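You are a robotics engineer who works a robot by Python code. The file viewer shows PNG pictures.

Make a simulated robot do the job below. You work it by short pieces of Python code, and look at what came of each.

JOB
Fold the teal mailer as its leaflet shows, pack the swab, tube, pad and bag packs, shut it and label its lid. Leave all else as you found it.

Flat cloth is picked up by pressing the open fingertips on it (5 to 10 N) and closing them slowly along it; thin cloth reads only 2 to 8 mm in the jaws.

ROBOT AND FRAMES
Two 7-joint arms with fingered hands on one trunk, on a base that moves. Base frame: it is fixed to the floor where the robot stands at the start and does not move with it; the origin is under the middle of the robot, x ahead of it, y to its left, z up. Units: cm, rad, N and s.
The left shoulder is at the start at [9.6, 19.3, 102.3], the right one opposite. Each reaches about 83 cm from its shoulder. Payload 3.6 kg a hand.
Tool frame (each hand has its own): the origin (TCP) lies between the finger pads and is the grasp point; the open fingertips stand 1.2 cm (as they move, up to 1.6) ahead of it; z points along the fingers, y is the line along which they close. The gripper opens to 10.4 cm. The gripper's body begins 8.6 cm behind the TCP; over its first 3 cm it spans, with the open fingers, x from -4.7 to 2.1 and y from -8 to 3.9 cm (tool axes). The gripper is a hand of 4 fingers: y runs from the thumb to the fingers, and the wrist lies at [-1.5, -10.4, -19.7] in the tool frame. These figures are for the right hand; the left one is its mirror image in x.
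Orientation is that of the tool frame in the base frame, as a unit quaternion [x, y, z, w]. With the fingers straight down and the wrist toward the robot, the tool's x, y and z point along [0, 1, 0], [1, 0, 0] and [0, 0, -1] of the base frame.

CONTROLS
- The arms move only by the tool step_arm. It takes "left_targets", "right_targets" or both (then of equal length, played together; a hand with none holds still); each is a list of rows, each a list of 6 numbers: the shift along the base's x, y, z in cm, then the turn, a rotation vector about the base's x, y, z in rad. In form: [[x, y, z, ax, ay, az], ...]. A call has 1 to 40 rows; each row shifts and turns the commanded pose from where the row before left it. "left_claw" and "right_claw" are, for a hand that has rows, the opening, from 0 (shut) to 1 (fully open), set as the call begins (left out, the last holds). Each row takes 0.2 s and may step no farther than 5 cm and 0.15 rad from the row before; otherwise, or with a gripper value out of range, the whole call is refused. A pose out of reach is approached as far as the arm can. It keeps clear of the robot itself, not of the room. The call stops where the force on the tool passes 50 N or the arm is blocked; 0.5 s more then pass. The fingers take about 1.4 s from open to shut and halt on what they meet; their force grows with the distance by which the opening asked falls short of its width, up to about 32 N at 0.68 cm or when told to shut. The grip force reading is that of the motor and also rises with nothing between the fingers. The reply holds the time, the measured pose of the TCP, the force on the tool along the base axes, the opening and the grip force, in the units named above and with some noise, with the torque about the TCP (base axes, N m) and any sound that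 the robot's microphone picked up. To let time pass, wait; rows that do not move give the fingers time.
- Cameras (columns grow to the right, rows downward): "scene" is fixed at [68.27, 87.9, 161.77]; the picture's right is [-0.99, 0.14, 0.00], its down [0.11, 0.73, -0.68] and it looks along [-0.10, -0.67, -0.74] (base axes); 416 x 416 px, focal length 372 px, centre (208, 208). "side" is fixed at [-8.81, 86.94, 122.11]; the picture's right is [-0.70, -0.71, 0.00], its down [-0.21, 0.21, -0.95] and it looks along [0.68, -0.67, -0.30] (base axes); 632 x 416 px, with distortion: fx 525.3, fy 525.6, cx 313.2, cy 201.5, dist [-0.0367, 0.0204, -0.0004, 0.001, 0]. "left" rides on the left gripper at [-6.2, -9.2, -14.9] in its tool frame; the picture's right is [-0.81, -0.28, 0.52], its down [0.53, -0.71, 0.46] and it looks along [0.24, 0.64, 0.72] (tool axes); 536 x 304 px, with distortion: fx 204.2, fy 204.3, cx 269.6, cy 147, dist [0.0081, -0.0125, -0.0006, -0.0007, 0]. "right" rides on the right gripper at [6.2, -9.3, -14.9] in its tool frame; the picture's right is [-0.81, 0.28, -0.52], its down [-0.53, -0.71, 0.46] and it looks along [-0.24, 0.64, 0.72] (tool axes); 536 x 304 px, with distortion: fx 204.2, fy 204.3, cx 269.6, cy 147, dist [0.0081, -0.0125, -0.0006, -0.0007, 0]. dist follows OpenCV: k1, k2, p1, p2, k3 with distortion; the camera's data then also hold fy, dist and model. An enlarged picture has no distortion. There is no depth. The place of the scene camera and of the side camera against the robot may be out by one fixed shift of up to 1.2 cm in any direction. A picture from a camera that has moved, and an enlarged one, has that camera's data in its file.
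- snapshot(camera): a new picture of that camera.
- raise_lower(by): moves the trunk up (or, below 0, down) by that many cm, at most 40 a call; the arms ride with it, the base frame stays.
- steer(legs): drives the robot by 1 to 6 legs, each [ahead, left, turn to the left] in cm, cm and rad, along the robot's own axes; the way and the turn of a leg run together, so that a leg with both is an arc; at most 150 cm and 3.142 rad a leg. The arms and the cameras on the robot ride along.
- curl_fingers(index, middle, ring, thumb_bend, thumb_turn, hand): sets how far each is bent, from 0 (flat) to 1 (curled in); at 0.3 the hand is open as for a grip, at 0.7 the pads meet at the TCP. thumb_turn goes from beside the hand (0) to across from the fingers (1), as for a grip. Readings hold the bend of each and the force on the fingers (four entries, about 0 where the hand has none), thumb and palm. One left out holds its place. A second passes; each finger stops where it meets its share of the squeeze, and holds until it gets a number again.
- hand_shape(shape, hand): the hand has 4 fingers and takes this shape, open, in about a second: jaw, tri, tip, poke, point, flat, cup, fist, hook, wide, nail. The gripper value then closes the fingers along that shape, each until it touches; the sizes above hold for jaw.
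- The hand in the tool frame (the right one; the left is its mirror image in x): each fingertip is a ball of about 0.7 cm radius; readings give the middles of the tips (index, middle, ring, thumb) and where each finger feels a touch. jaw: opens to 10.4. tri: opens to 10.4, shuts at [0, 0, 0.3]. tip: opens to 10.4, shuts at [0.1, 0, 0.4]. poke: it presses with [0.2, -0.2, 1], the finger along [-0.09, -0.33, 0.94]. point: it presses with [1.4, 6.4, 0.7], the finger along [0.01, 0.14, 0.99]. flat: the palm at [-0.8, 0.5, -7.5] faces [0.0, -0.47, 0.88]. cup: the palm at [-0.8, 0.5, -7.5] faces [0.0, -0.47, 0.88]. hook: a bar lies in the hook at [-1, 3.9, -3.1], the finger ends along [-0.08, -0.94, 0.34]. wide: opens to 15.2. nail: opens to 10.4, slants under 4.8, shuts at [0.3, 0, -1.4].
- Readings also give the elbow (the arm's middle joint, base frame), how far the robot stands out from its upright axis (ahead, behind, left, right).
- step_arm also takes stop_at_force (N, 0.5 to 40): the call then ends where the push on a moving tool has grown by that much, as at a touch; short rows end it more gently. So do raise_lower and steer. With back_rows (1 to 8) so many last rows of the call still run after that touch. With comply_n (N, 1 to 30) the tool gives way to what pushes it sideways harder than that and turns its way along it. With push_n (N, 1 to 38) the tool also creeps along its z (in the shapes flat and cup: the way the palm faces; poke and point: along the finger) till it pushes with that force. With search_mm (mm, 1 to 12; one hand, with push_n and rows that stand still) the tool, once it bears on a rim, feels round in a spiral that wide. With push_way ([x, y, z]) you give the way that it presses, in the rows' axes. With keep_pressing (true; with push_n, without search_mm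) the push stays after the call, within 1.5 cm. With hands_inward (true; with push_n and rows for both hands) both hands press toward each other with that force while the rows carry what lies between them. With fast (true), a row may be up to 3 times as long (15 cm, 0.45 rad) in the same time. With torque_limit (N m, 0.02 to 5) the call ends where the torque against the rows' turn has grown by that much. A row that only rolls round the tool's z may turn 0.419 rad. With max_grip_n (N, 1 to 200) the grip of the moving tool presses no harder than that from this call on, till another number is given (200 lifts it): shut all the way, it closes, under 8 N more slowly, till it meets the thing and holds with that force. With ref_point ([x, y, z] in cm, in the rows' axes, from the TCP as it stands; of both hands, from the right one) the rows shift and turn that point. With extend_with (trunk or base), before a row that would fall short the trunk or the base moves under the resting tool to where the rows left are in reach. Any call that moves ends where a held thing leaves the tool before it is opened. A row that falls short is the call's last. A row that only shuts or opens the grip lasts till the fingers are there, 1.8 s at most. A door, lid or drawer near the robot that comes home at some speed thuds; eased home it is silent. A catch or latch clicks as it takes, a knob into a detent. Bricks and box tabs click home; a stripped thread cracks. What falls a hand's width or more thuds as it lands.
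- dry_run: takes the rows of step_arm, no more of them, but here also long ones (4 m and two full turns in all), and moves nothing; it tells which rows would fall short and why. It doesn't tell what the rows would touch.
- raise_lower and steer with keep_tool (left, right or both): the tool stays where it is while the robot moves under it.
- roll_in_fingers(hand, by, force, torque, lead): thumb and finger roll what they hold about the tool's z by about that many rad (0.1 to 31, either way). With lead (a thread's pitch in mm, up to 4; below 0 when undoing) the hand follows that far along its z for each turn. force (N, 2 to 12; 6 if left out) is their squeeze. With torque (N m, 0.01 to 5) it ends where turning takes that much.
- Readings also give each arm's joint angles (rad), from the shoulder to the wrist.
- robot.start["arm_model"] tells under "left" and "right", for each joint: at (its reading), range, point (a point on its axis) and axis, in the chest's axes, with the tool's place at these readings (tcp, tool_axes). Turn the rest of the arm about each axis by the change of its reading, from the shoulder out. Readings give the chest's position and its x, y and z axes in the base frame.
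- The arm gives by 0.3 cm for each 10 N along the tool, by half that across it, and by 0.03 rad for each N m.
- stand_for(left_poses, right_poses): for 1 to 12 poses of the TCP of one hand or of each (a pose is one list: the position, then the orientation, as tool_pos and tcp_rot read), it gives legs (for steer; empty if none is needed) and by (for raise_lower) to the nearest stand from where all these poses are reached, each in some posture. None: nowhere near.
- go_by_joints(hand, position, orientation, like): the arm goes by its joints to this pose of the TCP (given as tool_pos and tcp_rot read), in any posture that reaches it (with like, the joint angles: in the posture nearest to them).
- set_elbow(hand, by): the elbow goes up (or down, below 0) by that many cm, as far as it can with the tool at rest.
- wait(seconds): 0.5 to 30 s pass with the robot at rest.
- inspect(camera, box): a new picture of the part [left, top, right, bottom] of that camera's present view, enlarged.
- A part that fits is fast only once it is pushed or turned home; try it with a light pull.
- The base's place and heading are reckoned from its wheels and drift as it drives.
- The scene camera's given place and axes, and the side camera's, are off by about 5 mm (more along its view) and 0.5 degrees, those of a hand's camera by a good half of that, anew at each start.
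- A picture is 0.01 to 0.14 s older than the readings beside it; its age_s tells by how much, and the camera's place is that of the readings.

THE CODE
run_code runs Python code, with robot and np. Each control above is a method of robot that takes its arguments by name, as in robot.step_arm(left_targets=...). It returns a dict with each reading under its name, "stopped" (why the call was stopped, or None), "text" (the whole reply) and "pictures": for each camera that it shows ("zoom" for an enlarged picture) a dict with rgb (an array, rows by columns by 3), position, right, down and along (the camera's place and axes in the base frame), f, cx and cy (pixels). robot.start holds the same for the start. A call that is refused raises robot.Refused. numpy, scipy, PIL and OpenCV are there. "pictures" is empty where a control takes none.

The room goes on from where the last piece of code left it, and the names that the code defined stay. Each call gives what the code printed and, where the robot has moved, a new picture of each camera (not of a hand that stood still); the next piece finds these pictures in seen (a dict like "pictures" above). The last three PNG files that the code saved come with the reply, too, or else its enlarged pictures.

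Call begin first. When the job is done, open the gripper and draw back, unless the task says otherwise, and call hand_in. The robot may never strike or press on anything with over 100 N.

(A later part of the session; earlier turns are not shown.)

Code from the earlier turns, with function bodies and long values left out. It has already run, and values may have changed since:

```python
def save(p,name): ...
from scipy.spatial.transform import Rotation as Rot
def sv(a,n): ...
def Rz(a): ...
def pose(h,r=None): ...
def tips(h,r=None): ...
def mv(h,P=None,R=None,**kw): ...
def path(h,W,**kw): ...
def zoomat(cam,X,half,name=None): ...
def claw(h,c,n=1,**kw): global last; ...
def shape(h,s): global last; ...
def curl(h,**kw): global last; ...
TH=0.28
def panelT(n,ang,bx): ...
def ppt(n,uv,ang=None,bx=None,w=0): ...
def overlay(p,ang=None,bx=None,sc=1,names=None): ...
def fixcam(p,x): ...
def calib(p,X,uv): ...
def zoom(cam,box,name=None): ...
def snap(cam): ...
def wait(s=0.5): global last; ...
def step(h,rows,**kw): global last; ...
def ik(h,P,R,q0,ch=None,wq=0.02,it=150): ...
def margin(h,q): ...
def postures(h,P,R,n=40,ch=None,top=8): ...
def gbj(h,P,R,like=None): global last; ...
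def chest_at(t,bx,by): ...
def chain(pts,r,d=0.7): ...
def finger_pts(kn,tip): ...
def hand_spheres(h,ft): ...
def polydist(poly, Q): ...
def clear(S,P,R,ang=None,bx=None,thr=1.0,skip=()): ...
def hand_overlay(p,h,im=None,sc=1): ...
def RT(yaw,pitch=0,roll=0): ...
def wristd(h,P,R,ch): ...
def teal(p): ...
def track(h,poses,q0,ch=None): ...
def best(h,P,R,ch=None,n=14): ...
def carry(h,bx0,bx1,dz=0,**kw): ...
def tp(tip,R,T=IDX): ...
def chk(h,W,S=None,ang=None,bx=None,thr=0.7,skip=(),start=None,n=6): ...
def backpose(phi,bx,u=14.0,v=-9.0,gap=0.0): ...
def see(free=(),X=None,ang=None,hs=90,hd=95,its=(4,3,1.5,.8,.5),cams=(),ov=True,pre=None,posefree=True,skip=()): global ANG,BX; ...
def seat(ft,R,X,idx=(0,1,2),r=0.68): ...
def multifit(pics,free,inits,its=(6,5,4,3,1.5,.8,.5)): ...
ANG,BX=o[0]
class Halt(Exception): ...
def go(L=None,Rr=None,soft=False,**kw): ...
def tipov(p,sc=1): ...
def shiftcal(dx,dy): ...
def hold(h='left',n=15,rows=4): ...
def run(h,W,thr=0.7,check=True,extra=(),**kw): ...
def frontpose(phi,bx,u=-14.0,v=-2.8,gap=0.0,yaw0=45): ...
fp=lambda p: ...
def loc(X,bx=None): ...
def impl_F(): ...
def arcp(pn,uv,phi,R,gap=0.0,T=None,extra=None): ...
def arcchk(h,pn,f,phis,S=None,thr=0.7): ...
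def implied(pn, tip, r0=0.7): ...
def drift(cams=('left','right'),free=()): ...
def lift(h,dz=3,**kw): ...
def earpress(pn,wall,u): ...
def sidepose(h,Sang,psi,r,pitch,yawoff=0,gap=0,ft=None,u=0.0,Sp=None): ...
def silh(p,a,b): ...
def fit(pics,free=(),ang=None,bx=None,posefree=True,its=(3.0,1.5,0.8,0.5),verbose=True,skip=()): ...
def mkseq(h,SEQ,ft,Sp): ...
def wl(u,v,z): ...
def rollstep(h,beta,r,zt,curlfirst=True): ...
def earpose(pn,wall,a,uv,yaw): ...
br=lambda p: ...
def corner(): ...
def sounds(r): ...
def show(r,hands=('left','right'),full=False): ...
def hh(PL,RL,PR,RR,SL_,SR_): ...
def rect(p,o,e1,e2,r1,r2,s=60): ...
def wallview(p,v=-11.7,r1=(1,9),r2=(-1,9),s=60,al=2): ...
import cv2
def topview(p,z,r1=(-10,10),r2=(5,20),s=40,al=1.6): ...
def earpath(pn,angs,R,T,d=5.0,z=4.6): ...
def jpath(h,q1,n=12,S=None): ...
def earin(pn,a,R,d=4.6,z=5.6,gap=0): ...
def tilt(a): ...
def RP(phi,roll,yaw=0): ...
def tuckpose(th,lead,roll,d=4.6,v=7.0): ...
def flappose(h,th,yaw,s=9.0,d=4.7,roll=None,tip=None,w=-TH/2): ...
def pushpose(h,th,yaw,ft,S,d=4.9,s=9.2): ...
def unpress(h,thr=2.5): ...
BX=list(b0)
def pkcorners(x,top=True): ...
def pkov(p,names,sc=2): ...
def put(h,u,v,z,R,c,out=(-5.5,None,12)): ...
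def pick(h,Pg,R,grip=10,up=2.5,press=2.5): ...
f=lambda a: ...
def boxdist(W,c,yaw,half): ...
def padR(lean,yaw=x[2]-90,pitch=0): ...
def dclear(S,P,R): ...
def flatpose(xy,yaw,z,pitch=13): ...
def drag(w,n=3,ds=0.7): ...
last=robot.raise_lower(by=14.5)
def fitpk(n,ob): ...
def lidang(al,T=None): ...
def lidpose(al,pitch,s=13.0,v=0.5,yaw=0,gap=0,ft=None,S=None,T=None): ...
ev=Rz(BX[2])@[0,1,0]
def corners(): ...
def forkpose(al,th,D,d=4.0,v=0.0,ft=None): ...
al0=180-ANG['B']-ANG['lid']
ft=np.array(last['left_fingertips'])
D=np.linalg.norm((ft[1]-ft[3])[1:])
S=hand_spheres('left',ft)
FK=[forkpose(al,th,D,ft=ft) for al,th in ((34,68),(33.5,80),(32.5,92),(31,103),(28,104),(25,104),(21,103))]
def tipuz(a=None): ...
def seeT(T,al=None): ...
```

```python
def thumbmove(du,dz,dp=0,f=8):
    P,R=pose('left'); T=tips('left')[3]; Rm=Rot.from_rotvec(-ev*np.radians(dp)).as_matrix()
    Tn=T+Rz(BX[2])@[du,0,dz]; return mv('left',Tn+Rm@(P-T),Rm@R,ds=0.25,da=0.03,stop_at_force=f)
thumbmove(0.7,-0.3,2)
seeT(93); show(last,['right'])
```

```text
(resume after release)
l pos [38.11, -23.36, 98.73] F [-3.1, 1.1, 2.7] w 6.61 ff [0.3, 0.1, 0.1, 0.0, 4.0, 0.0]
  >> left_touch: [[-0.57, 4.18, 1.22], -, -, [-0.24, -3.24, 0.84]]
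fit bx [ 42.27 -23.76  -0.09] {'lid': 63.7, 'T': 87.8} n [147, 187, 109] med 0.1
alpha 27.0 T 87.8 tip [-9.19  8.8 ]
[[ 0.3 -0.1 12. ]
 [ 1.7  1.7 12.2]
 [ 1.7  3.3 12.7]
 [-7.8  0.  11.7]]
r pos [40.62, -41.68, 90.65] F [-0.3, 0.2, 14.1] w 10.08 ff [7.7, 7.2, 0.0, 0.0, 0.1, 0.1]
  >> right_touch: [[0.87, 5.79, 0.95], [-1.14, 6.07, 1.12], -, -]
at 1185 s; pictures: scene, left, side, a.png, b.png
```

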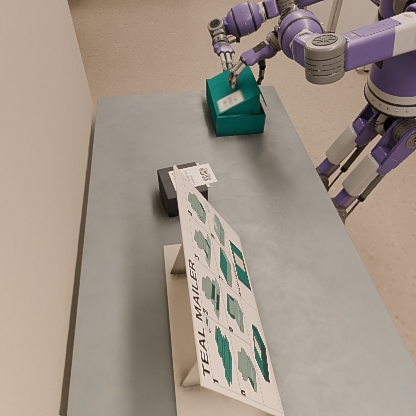

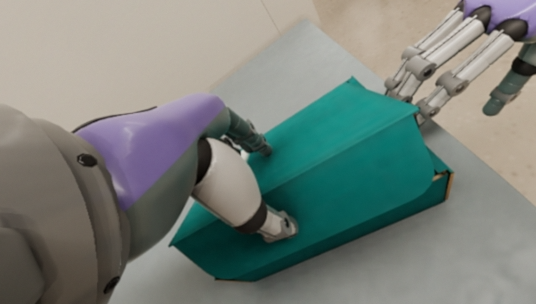

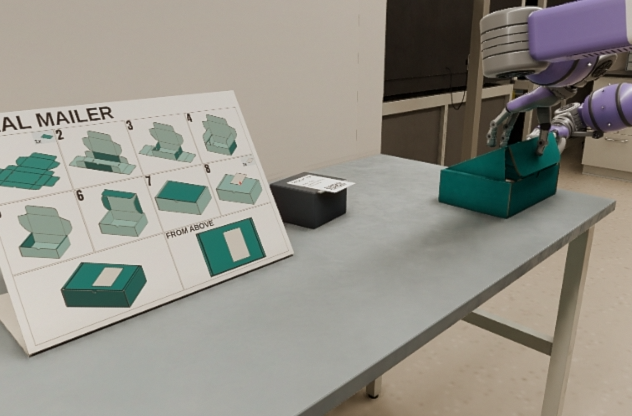

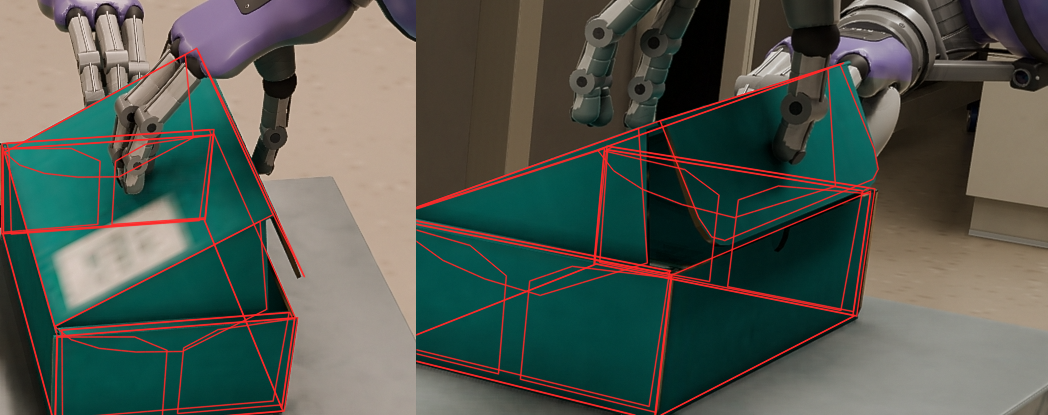

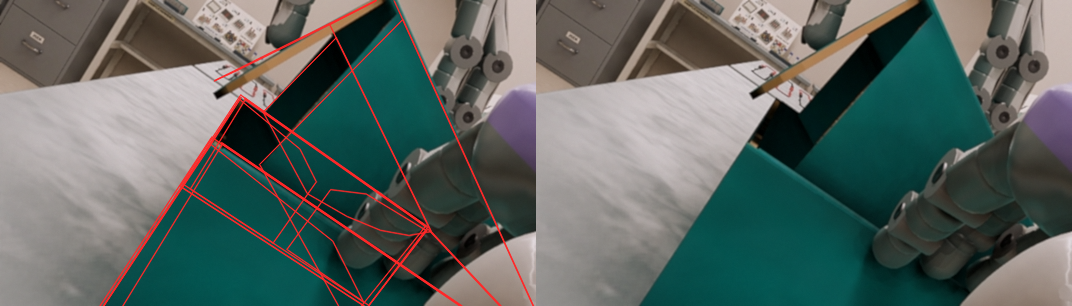

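```python
ft=np.array(last['left_fingertips']); print(ft); S=hand_spheres('left',ft)
def fork2(al,th,d=4.6,v=0.0,ft=None,gap=0):
    ft=np.array(last['left_fingertips']) if ft is None else ft
    a=lidang(al,th); Tt=ppt('T',(30.6+d,v),a,w=-(TH+0.62+gap)); Rp,t=panelT('lid',a,BX); l=(Tt-t)@Rp
    e=(ft[0]-ft[3])[1:]; D=np.linalg.norm(e); off=np.degrees(np.arctan2(-e[1],e[0]))
    dw=l[2]+(TH+0.62); ds_=np.sqrt(D*D-dw*dw); rel=np.degrees(np.arctan2(dw,ds_))
    R=RT(BX[2],rel-al-off); return (Tt-R@ft[3],R),a,round(rel-al-off,1),round(l[0]-15.2-ds_,1)
FK=[fork2(28,72,3.2,0,ft,gap=0.4),fork2(29,70,4.6,0,ft,gap=0.5),fork2(29,70,4.6,-6.5,ft,gap=0.5),fork2(29,85,4.6,-6.5,ft),fork2(28,103,4.6,-6.5,ft),fork2(21,103,4.6,-6.5,ft)]
SR=hand_spheres('right',last['right_fingertips']); print(np.round(loc(pose('left')[0]),1))
for w,a,p_,s_ in FK: print(np.round(loc(w[0]),1),p_,s_,clear(S,*w,ang=a,thr=1.0),hh(*w,*pose('right'),S,SR)[0])
run('left',[f[0] for f in FK[:3]],check=False,extra=[f[0] for f in FK[3:]],ds=0.5,da=0.04,stop_at_force=6)
hold('right',20)
seeT(70,29)
```

```text
[[-0.61  4.42  0.59]
 [ 1.15  5.92  0.43]
 [ 2.82  5.88 -0.05]
 [-0.28 -3.67  0.49]]
[-4.2  0.4 12.4]
[-5.2  0.3 13.7] -1.3 10.4 [('index', 'lid', -0.1), ('middle', 'lid', 0.7), ('thumb', 'T', 0.3)] (12.4, 'index', 'middle')
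[-6.3  0.3 13.8] 7.6 11.7 [('index', 'lid', -0.1), ('middle', 'lid', 0.9), ('thumb', 'T', 0.4)] (12.8, 'index', 'middle')
[-6.3 -6.2 13.8] 7.6 11.7 [('index', 'lid', -0.1), ('middle', 'lid', 0.9), ('thumb', 'T', 0.4)] (7.0, 'index', 'middle')
[-5.4 -6.2 12.8] 13.6 10.7 [('index', 'lid', -0.1), ('thumb', 'T', -0.1)] (6.6, 'index', 'middle')
[-4.3 -6.2 11.9] 16.4 9.4 [('index', 'lid', -0.1), ('thumb', 'T', -0.1)] (6.3, 'index', 'middle')
[-4.8 -6.2 10.3] 23.4 9.4 [('index', 'lid', -0.1), ('thumb', 'F', 0.4), ('thumb', 'T', -0.1)] (5.8, 'index', 'middle')
(resume after release)
l pos [35.82, -30.07, 100.04] F [-0.2, 0.1, -0.2] w 6.51 ff [0.6, 0.0, 0.0, 0.1, 0.0, 0.0]
  >> left_touch: [[-0.57, 4.12, 1.1], -, -, -]
r pos [40.56, -41.83, 90.6] F [-0.1, -1.2, 17.4] w 10.16 ff [4.4, 13.4, 0.0, 0.1, 0.0, 0.1]
  >> right_touch: [[0.88, 6.0, 1.04], [-1.0, 6.24, 1.08], -, -]
fit bx [ 42.32 -23.76  -0.09] {'lid': 60.7, 'T': 67.2} n [175, 188, 126] med 0.08
alpha 30.1 T 67.2 tip [-10.74  11.36]
[[-2.  -6.9 13.7]
 [-0.6 -5.2 14. ]
 [-0.7 -3.5 14.5]
 [-9.9 -6.5 12.8]]
at 1192 s; pictures: scene, left, side, a.png, b.png
```

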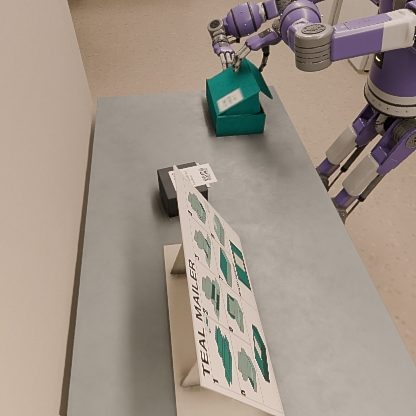

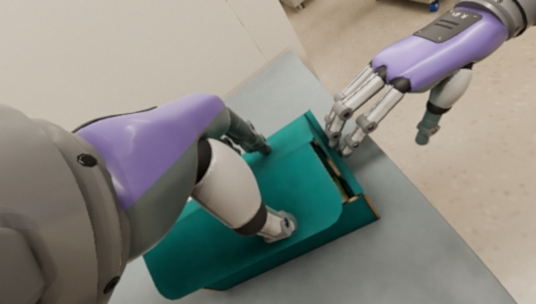

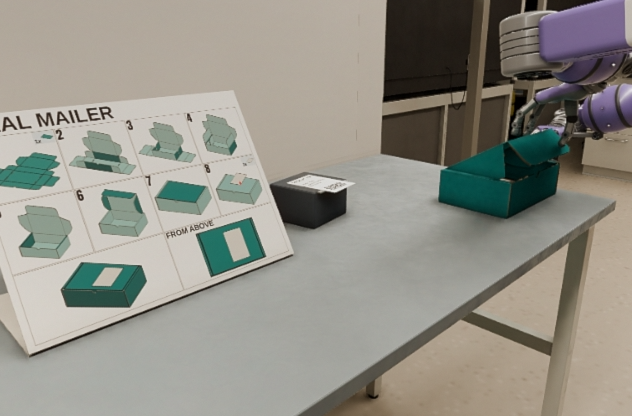

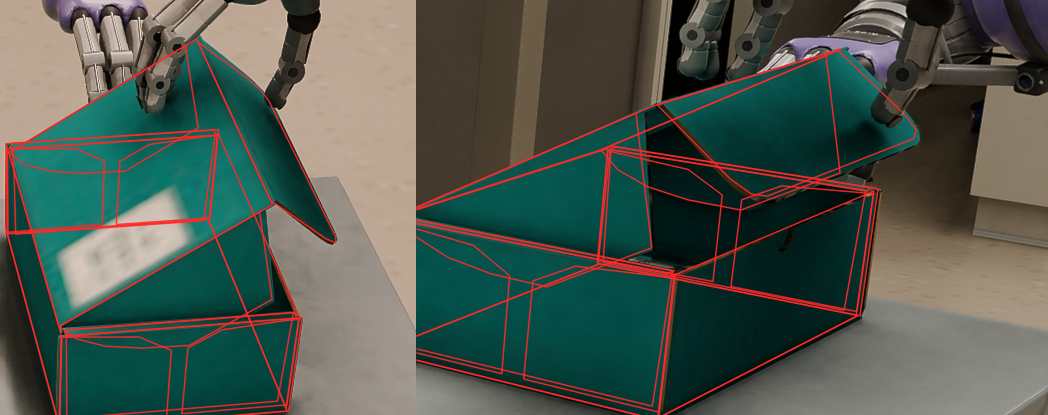

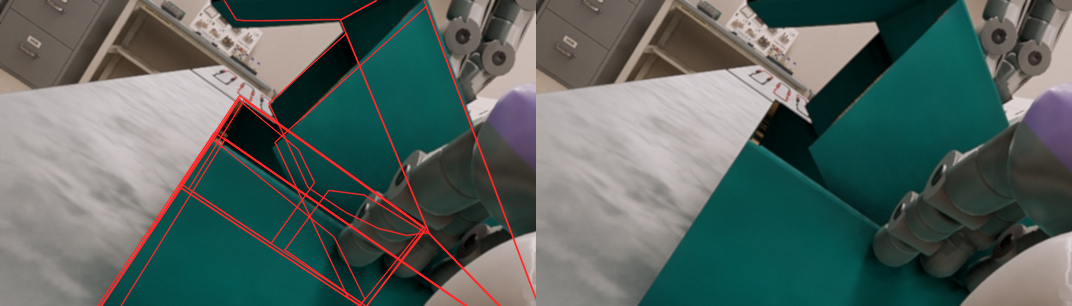

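```python
FK=[fork2(29.5,75,4.6,-6.5),fork2(29.5,86,4.6,-6.5),fork2(29,96,4.6,-6.5),fork2(28.5,104,4.6,-6.5)]
path('left',[f[0] for f in FK],ds=0.3,da=0.03,stop_at_force=10); show(last,['right'])
seeT(97,28)
```

```text
l pos [37.75, -29.94, 98.4] F [-2.5, -0.1, 1.6] w 6.77 ff [0.0, 0.1, 0.0, 0.0, 3.1, 0.0]
  >> left_touch: [-, -, -, [-0.13, -3.32, 0.65]]
r pos [40.56, -41.78, 90.6] F [0.8, -1.5, 20.5] w 10.15 ff [9.0, 12.4, 0.1, 0.0, 0.0, 0.1]
  >> right_touch: [[0.89, 5.85, 1.01], [-0.95, 6.17, 1.0], -, -]
fit bx [ 42.31 -23.73  -0.1 ] {'lid': 62.2, 'T': 96.5} n [185, 185, 131] med 0.1
alpha 28.5 T 96.5 tip [-8.29  8.78]
[[-0.2 -6.9 12.8]
 [ 1.2 -5.1 13.4]
 [ 1.1 -3.4 13.8]
 [-8.1 -6.4 10.5]]
at 1194 s; pictures: scene, left, side, a.png, b.png
```

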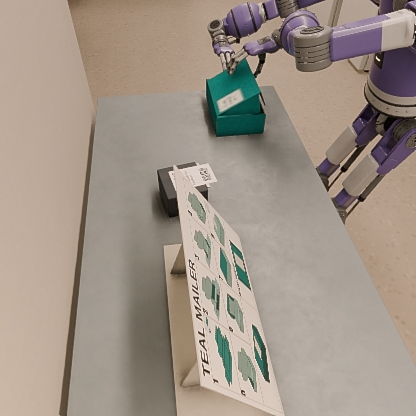

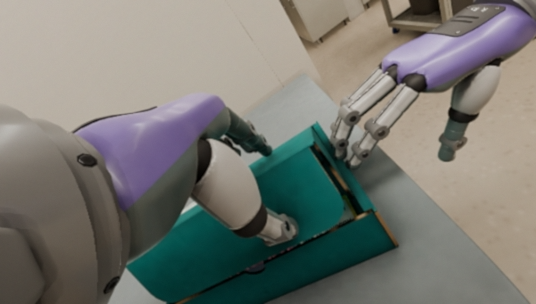

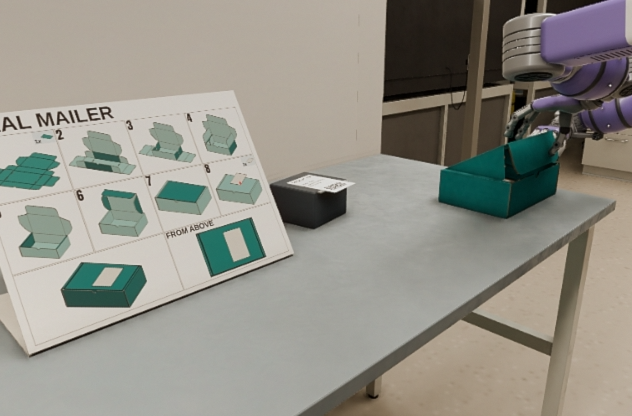

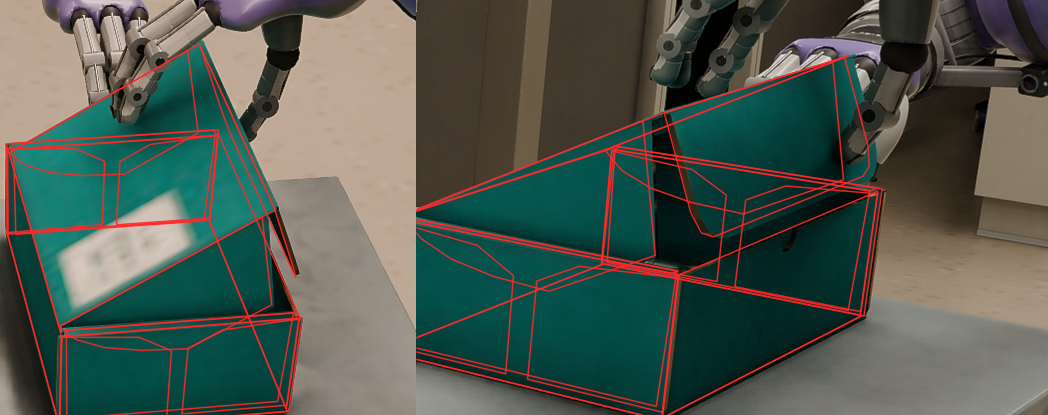

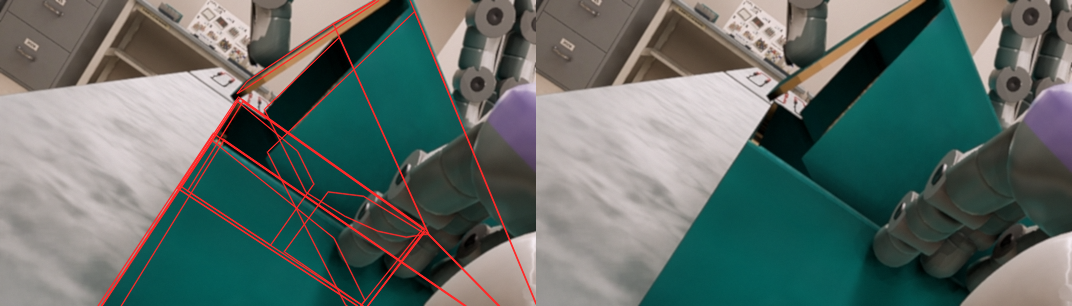

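```python
thumbmove(0.7,-0.6,1.5)
seeT(103,27)
```

```text
l pos [38.42, -29.91, 98.0] F [-3.4, -0.1, 1.9] w 6.84 ff [0.0, 0.0, 0.0, 0.0, 3.9, 0.0]
  >> left_touch: [-, -, -, [-0.18, -3.47, 0.68]]
fit bx [ 42.31 -23.74  -0.07] {'lid': 63.7, 'T': 106.5} n [181, 199, 142] med 0.1
alpha 27.0 T 106.5 tip [-7.23  8.01]
[[ 0.5 -6.8 12.5]
 [ 1.9 -5.  13.1]
 [ 1.7 -3.4 13.5]
 [-7.5 -6.4 10. ]]
at 1196 s; pictures: scene, left, side, a.png, b.png
```

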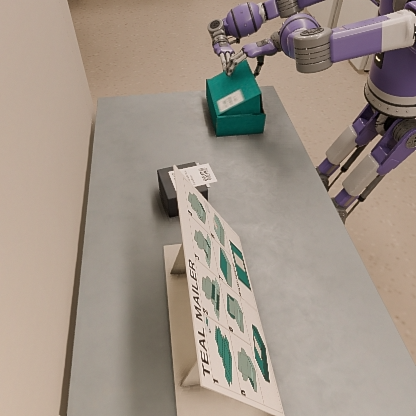

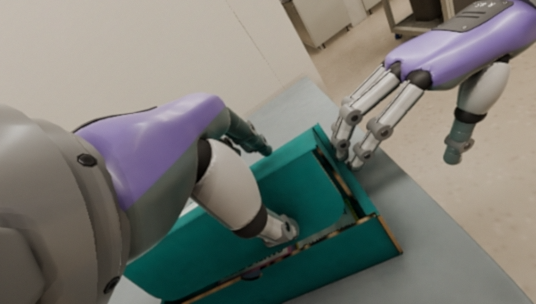

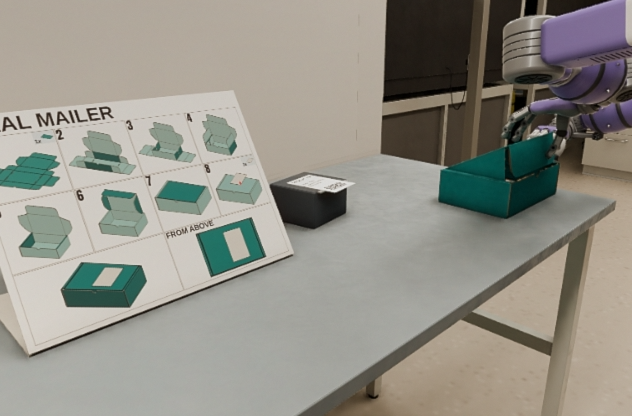

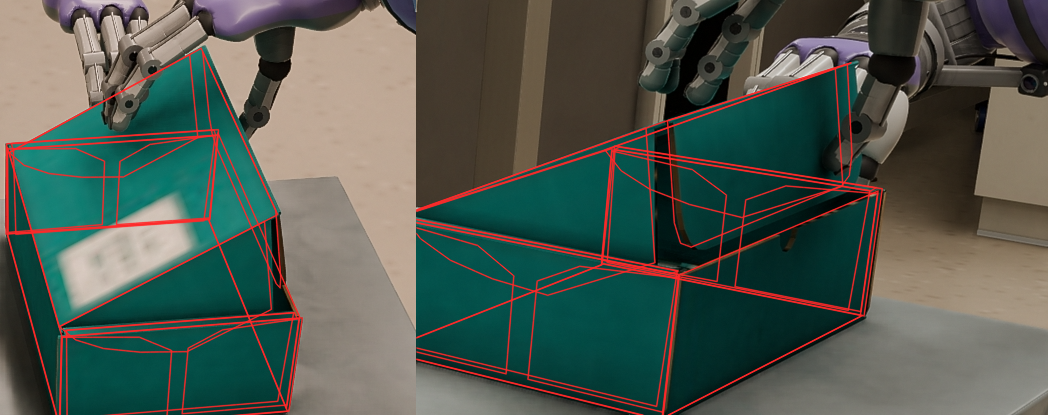

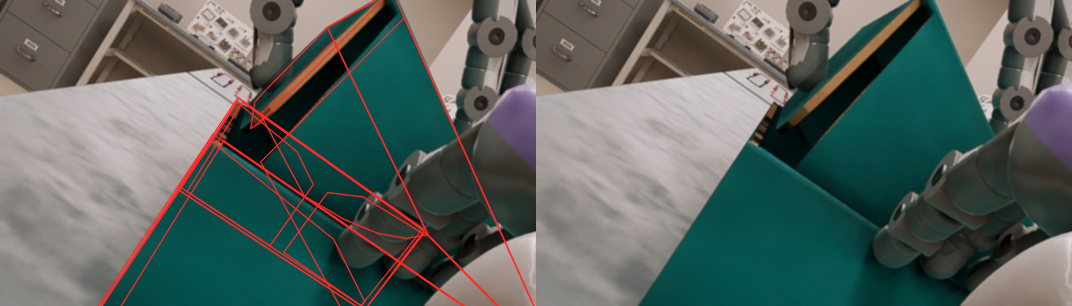

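```python
def hingeturn(deg,extra=0,f=10,**kw):
    P,R=pose('left'); Hh=ppt('lid',(15.2,0),w=-TH/2); Rm=Rot.from_rotvec(-ev*np.radians(deg)).as_matrix()
    T=tips('left')[3]; Tn=Hh+Rm@(T-Hh); Rm2=Rot.from_rotvec(-ev*np.radians(deg-extra)).as_matrix()
    return mv('left',Tn+Rm2@(P-T),Rm2@R,ds=0.25,da=0.03,stop_at_force=f,**kw)
hingeturn(6.0,extra=4.0,f=6)
seeT(105,21.5)
```

```text
l pos [38.07, -29.96, 96.42] F [-2.1, -0.5, 2.0] w 6.83 ff [0.0, 0.1, 0.1, 0.0, 2.9, 0.1]
  >> left_touch: [-, -, -, [-0.25, -3.3, 0.61]]
fit bx [ 42.3  -23.74  -0.12] {'lid': 69.8, 'T': 109.0} n [183, 180, 136] med 0.11
alpha 20.9 T 109.0 tip [-6.94  6.36]
[[ 0.1 -6.9 11. ]
 [ 1.5 -5.1 11.7]
 [ 1.3 -3.4 12.1]
 [-7.7 -6.5  8.3]]
at 1197 s; pictures: scene, left, side, a.png, b.png
```

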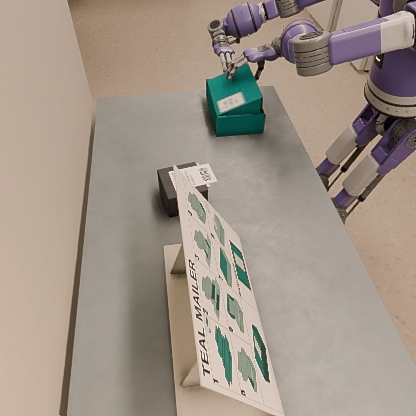

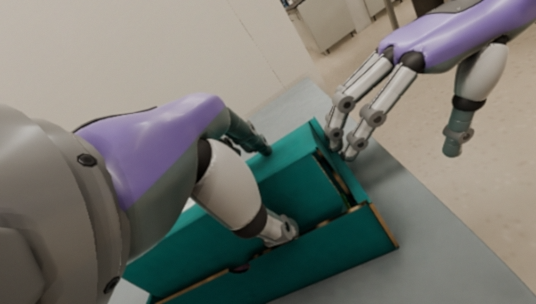

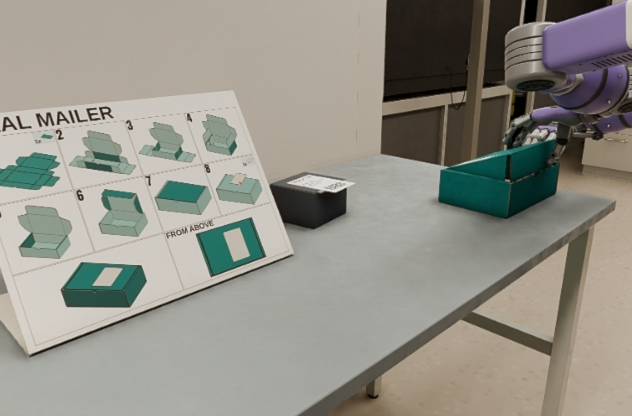

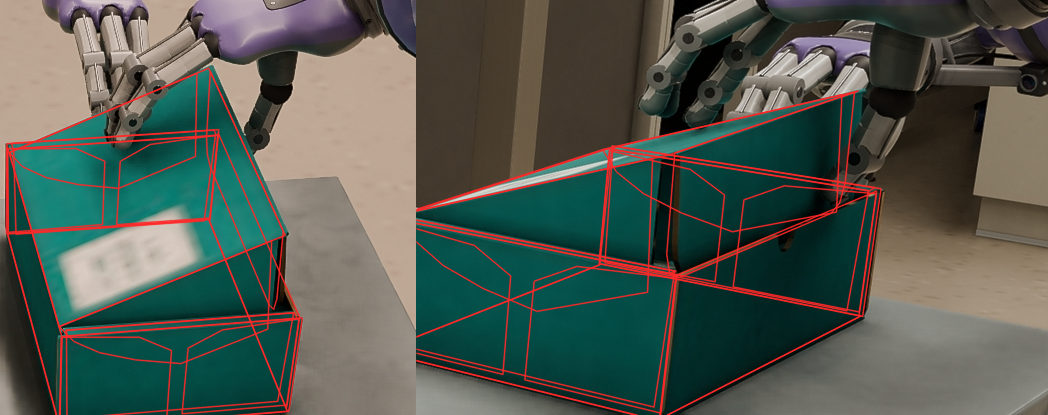

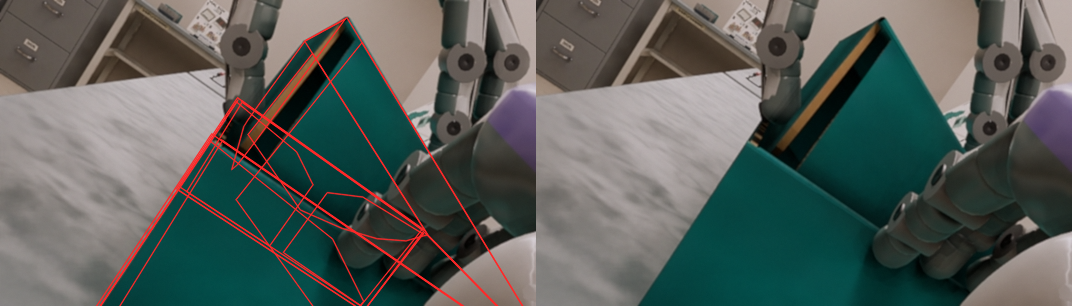

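```python
P,R=pose('left'); I=tips('left')[0]; Rm=Rot.from_rotvec(ev*np.radians(9)).as_matrix()
mv('left',I+Rz(BX[2])@[-0.3,0,-0.25]+Rm@(P-I),Rm@R,ds=0.25,da=0.03,stop_at_force=6)
curl('left',thumb_bend=0.3); show(last,['left']); print(np.round(loc(tips('left')),1))
seeT(100,20)
```

```text
l pos [37.87, -29.94, 96.84] F [0.1, -0.7, 1.2] w 6.85 ff [2.4, 0.1, 0.1, 0.0, 0.2, 0.0]
  >> left_touch: [[-0.6, 4.36, 0.95], -, -, -]
l pos [37.85, -29.94, 96.83] F [0.8, -1.1, 3.0] w 8.58 ff [2.7, 0.0, 0.0, 0.1, 0.1, 0.0]
  >> left_touch: [[-0.56, 4.48, 1.0], -, -, -]
[[ 0.3 -6.8 10.9]
 [ 1.4 -5.1 11.2]
 [ 1.3 -3.4 11.7]
 [-9.7 -6.1  9.1]]
fit bx [ 42.23 -23.8    0.05] {'lid': 69.0, 'T': 103.8} n [175, 189, 122] med 0.09
alpha 21.7 T 103.8 tip [-7.54  6.64]
[[ 0.3 -6.7 10.9]
 [ 1.5 -5.  11.2]
 [ 1.4 -3.3 11.7]
 [-9.7 -6.   9.1]]
at 1200 s; pictures: scene, left, side, a.png, b.png
```

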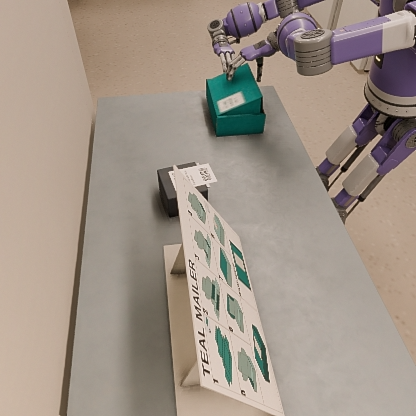

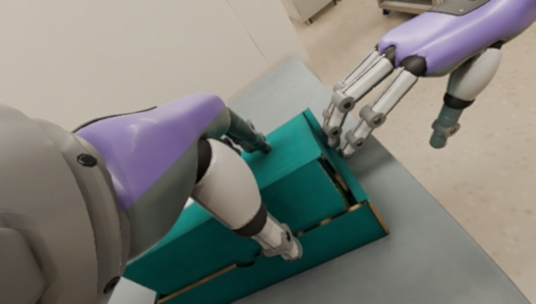

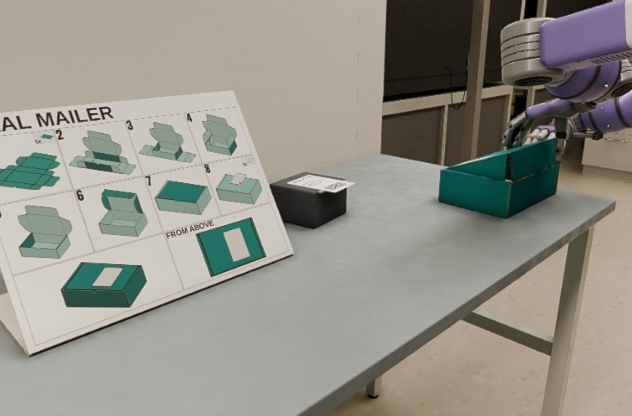

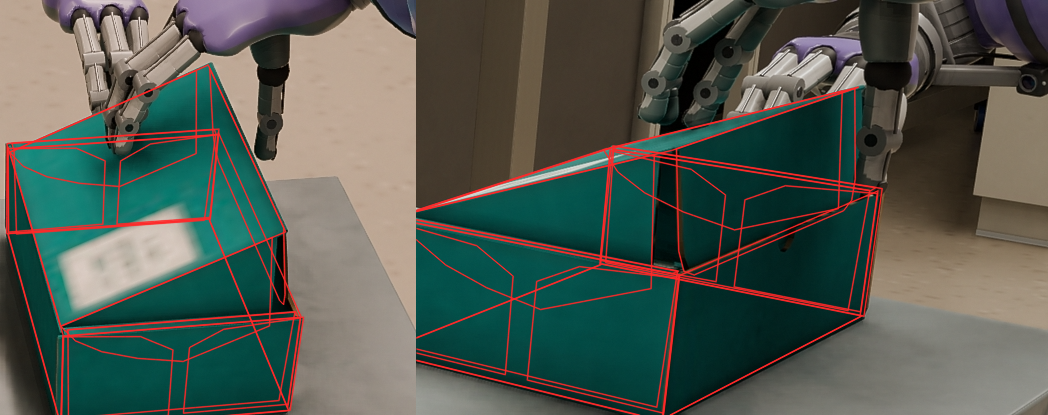

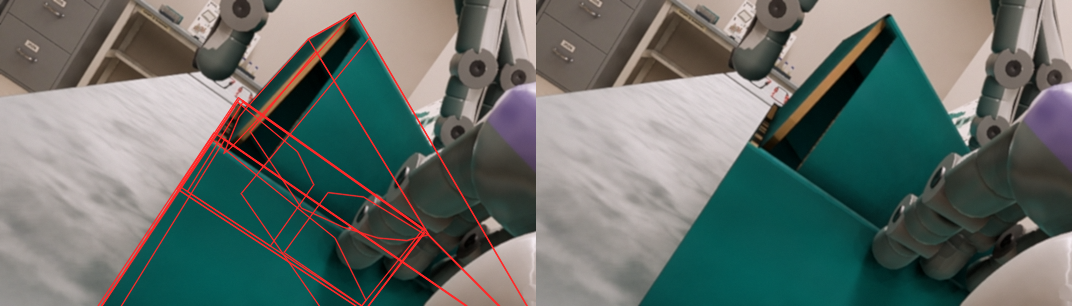

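```python
P,R=pose('left'); mv('left',P+Rz(BX[2])@[-0.8,0,-1.7],R,ds=0.25,stop_at_force=10); print(np.round(loc(tips('left')),1))
seeT(95,11)
P,R=pose('left'); mv('left',P+Rz(BX[2])@[-1.0,0,2.5],R,ds=0.5,quiet=True)
seeT(95,12)
```

```text
l pos [36.99, -29.95, 94.93] F [1.0, -0.4, 2.3] w 9.31 ff [2.4, 0.1, 0.0, 0.0, 0.0, 0.1]
  >> left_touch: [[-0.53, 4.7, 0.94], -, -, -]
[[ -0.3  -6.8   9.1]
 [  0.6  -5.    9.3]
 [  0.5  -3.3   9.8]
 [-11.   -5.9   7.2]]
fit bx [ 42.23 -23.83   0.18] {'lid': 80.8, 'T': 96.0} n [183, 180, 149] med 0.08
alpha 9.9 T 96.0 tip [-7.95  3.53]
[[ -0.3  -6.7   9.1]
 [  0.6  -5.    9.3]
 [  0.5  -3.3   9.8]
 [-11.   -5.8   7.2]]
fit bx [ 42.23 -23.85   0.38] {'lid': 81.0, 'T': 97.7} n [188, 188, 129] med 0.1
alpha 9.7 T 97.7 tip [-7.75  3.47]
[[ -1.6  -6.7  11.6]
 [ -0.3  -4.9  12. ]
 [ -0.4  -3.3  12.5]
 [-12.   -5.8   9.9]]
at 1204 s; pictures: scene, left, side, a.png, b.png
```

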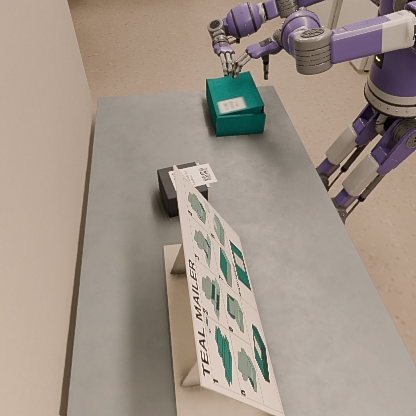

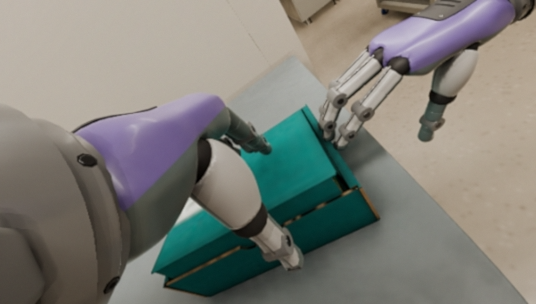

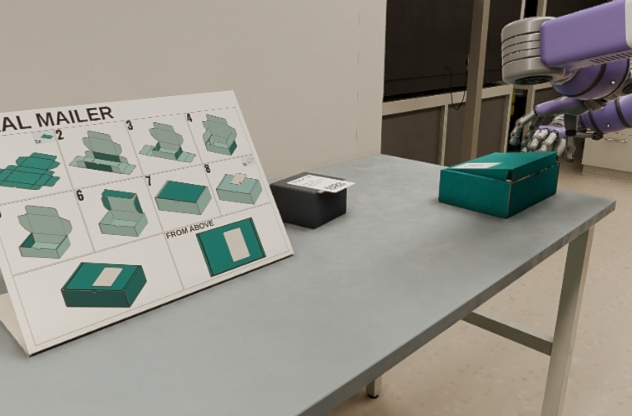

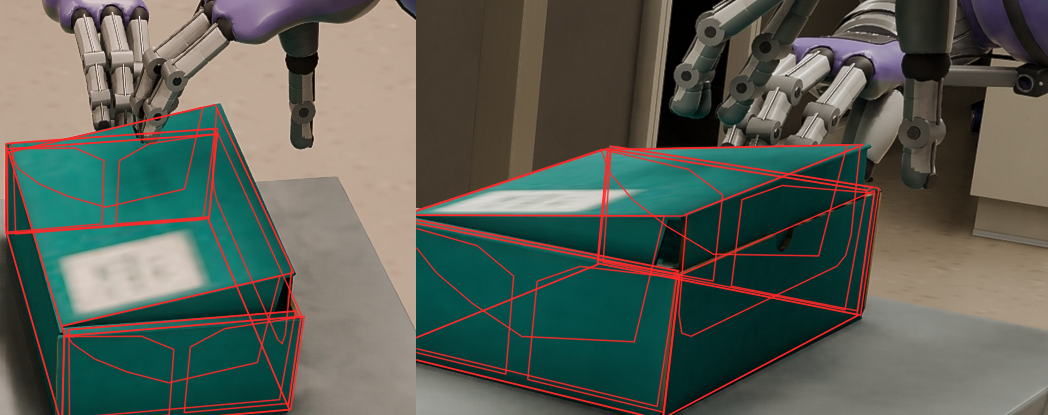

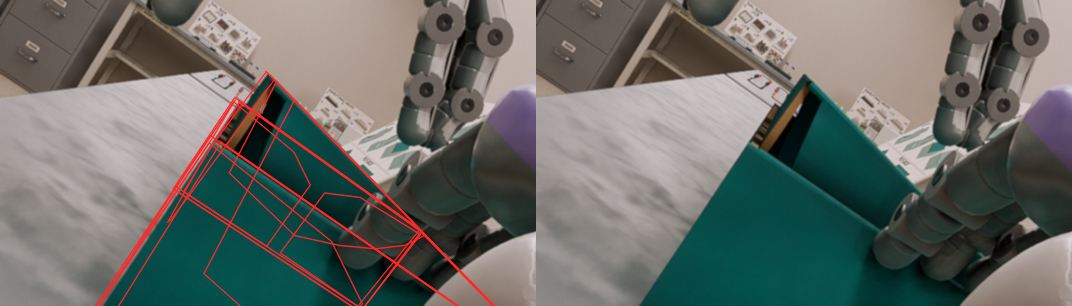

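```python
for i in range(8):
    r=step('right',[[0,0,0.3,0,0,0]]*2)
    if max(r['right_finger forces'][:3])<0.3: break
P,R=pose('right'); mv('right',P+[0,-4,4],R,quiet=True)
shape('left','jaw'); claw('left',1.0,2); FJL=np.array(last['left_fingertips'])
R=RT(BX[2],3); tipP=lambda z: wl(-4.5,0,z)-R@FJL[:2].mean(0)
run('left',[(tipP(12.2),R),(tipP(10.8),R)],extra=[(tipP(7),R)],ds=1.0,quiet=True)
for z in (9.2,8.4,7.9):
    mv('left',tipP(z),R,ds=0.25,stop_at_force=6,soft=True); print(np.round(loc(tips('left'))[:2],2))
    if last['stopped']: break
seeT(88,0)
```

```text
seg 0 {}
 seg 1 {'index-lid': 0.4, 'middle-lid': 0.3}
l pos [31.84, -24.22, 95.44] F [-0.3, 0.6, 1.5] w 10.37 ff [0.0, 2.3, 0.0, 0.0, 0.0, 0.0]
  >> left_touch: [-, [1.11, 6.21, 1.13], -, -]
[[-4.61 -0.95  9.15]
 [-4.49  0.83  8.97]]
l pos [31.95, -24.26, 94.87] F [-0.5, 0.3, 3.2] w 10.4 ff [0.0, 1.9, 0.0, 0.0, 0.1, 0.0]
  >> left_touch: [-, [0.84, 6.18, 1.2], -, -]
[[-4.49 -0.94  8.54]
 [-4.48  0.82  8.45]]
l pos [31.91, -24.11, 94.32] F [-0.3, -0.5, 1.0] w 10.4 ff [0.0, 1.5, 0.1, 0.1, 0.0, 0.0]
  >> left_touch: [-, [0.82, 6.19, 1.21], -, -]
[[-4.54 -0.87  7.96]
 [-4.51  0.89  7.87]]
fit bx [ 42.42 -23.7   -0.59] {'lid': 88.0, 'T': 89.5} n [198, 196, 173] med 0.09
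alpha 2.7 T 89.5 tip [-8.08  1.61]
[[ -4.7  -1.1   8. ]
 [ -4.7   0.7   7.9]
 [ -4.7   2.4   8.3]
 [-16.5  -0.6   7.6]]
at 1217 s; pictures: scene, right, left, side, a.png, b.png
```

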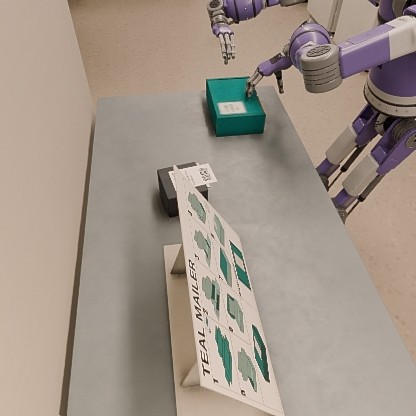

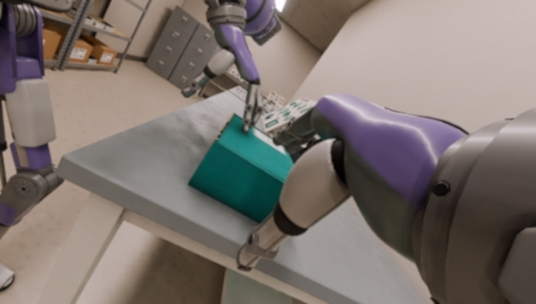

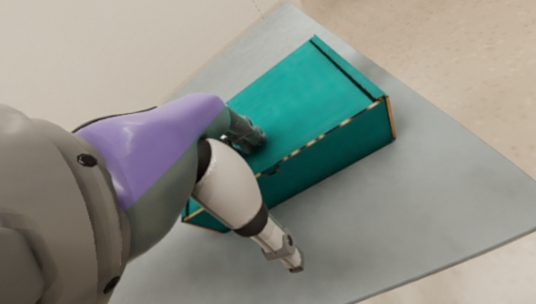

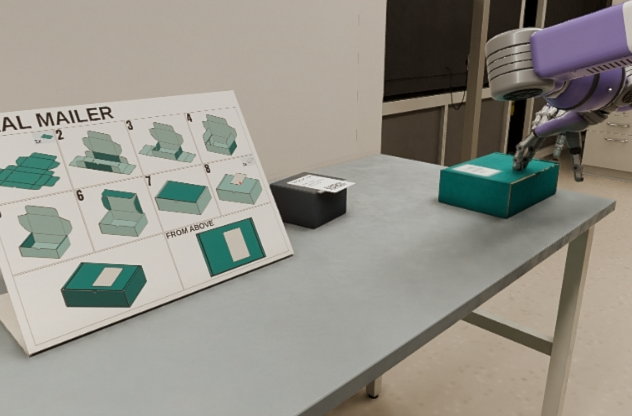

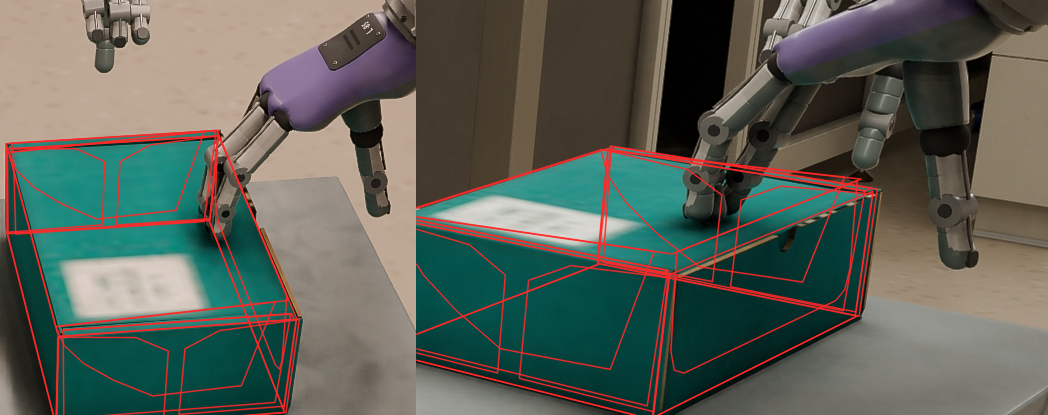

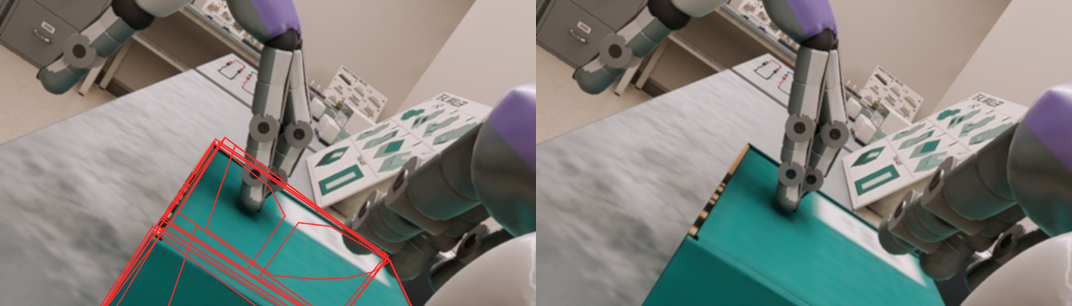

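```python
r=step('left',[[0,0,-0.15,0,0,0]]*7,stop_at_force=3.5); show(r,['left']); print(np.round(loc(tips('left'))[:2],2))
def boxzoom(name='b.png'):
    a=zoomat('side',wl(-4,0,6),42); c=zoomat('scene',wl(0,0,6),38)
    sv(cv2.convertScaleAbs(np.hstack([cv2.resize(c['rgb'][:412],None,fx=1.5,fy=1.5,interpolation=cv2.INTER_CUBIC),cv2.resize(a['rgb'][:412],None,fx=1.5,fy=1.5,interpolation=cv2.INTER_CUBIC)]),alpha=1.4),name)
boxzoom('a.png')
P,R=pose('left'); mv('left',P+[0,0,1.5],R,ds=0.3,quiet=True); mv('left',P+[-2,6,6],R,quiet=True); wait(2)
boxzoom('b.png'); save(zoom('left',[230,20,430,134]),'c.png')
```

```text
STOPPED: stopped in row 5 (left hand): the force on the tool changed by as much as was asked; the commanded pose now lies on the row's line, as far along as the tool got
l pos [31.85, -24.09, 93.92] F [0.7, 1.1, 1.7] w 10.4 ff [0.1, 1.7, 0.0, 0.1, 0.1, 0.1]
  >> left_touch: [-, [0.81, 6.24, 1.15], -, -]
   ## ["stopped in row 5 (left hand): the force on the tool changed by as much as was asked; the commanded pose now lies on the row's line, as far along as the tool got"]
[[-4.77 -1.06  7.56]
 [-4.52  0.68  7.47]]
at 1222 s; pictures: scene, left, side, a.png, b.png, c.png
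```

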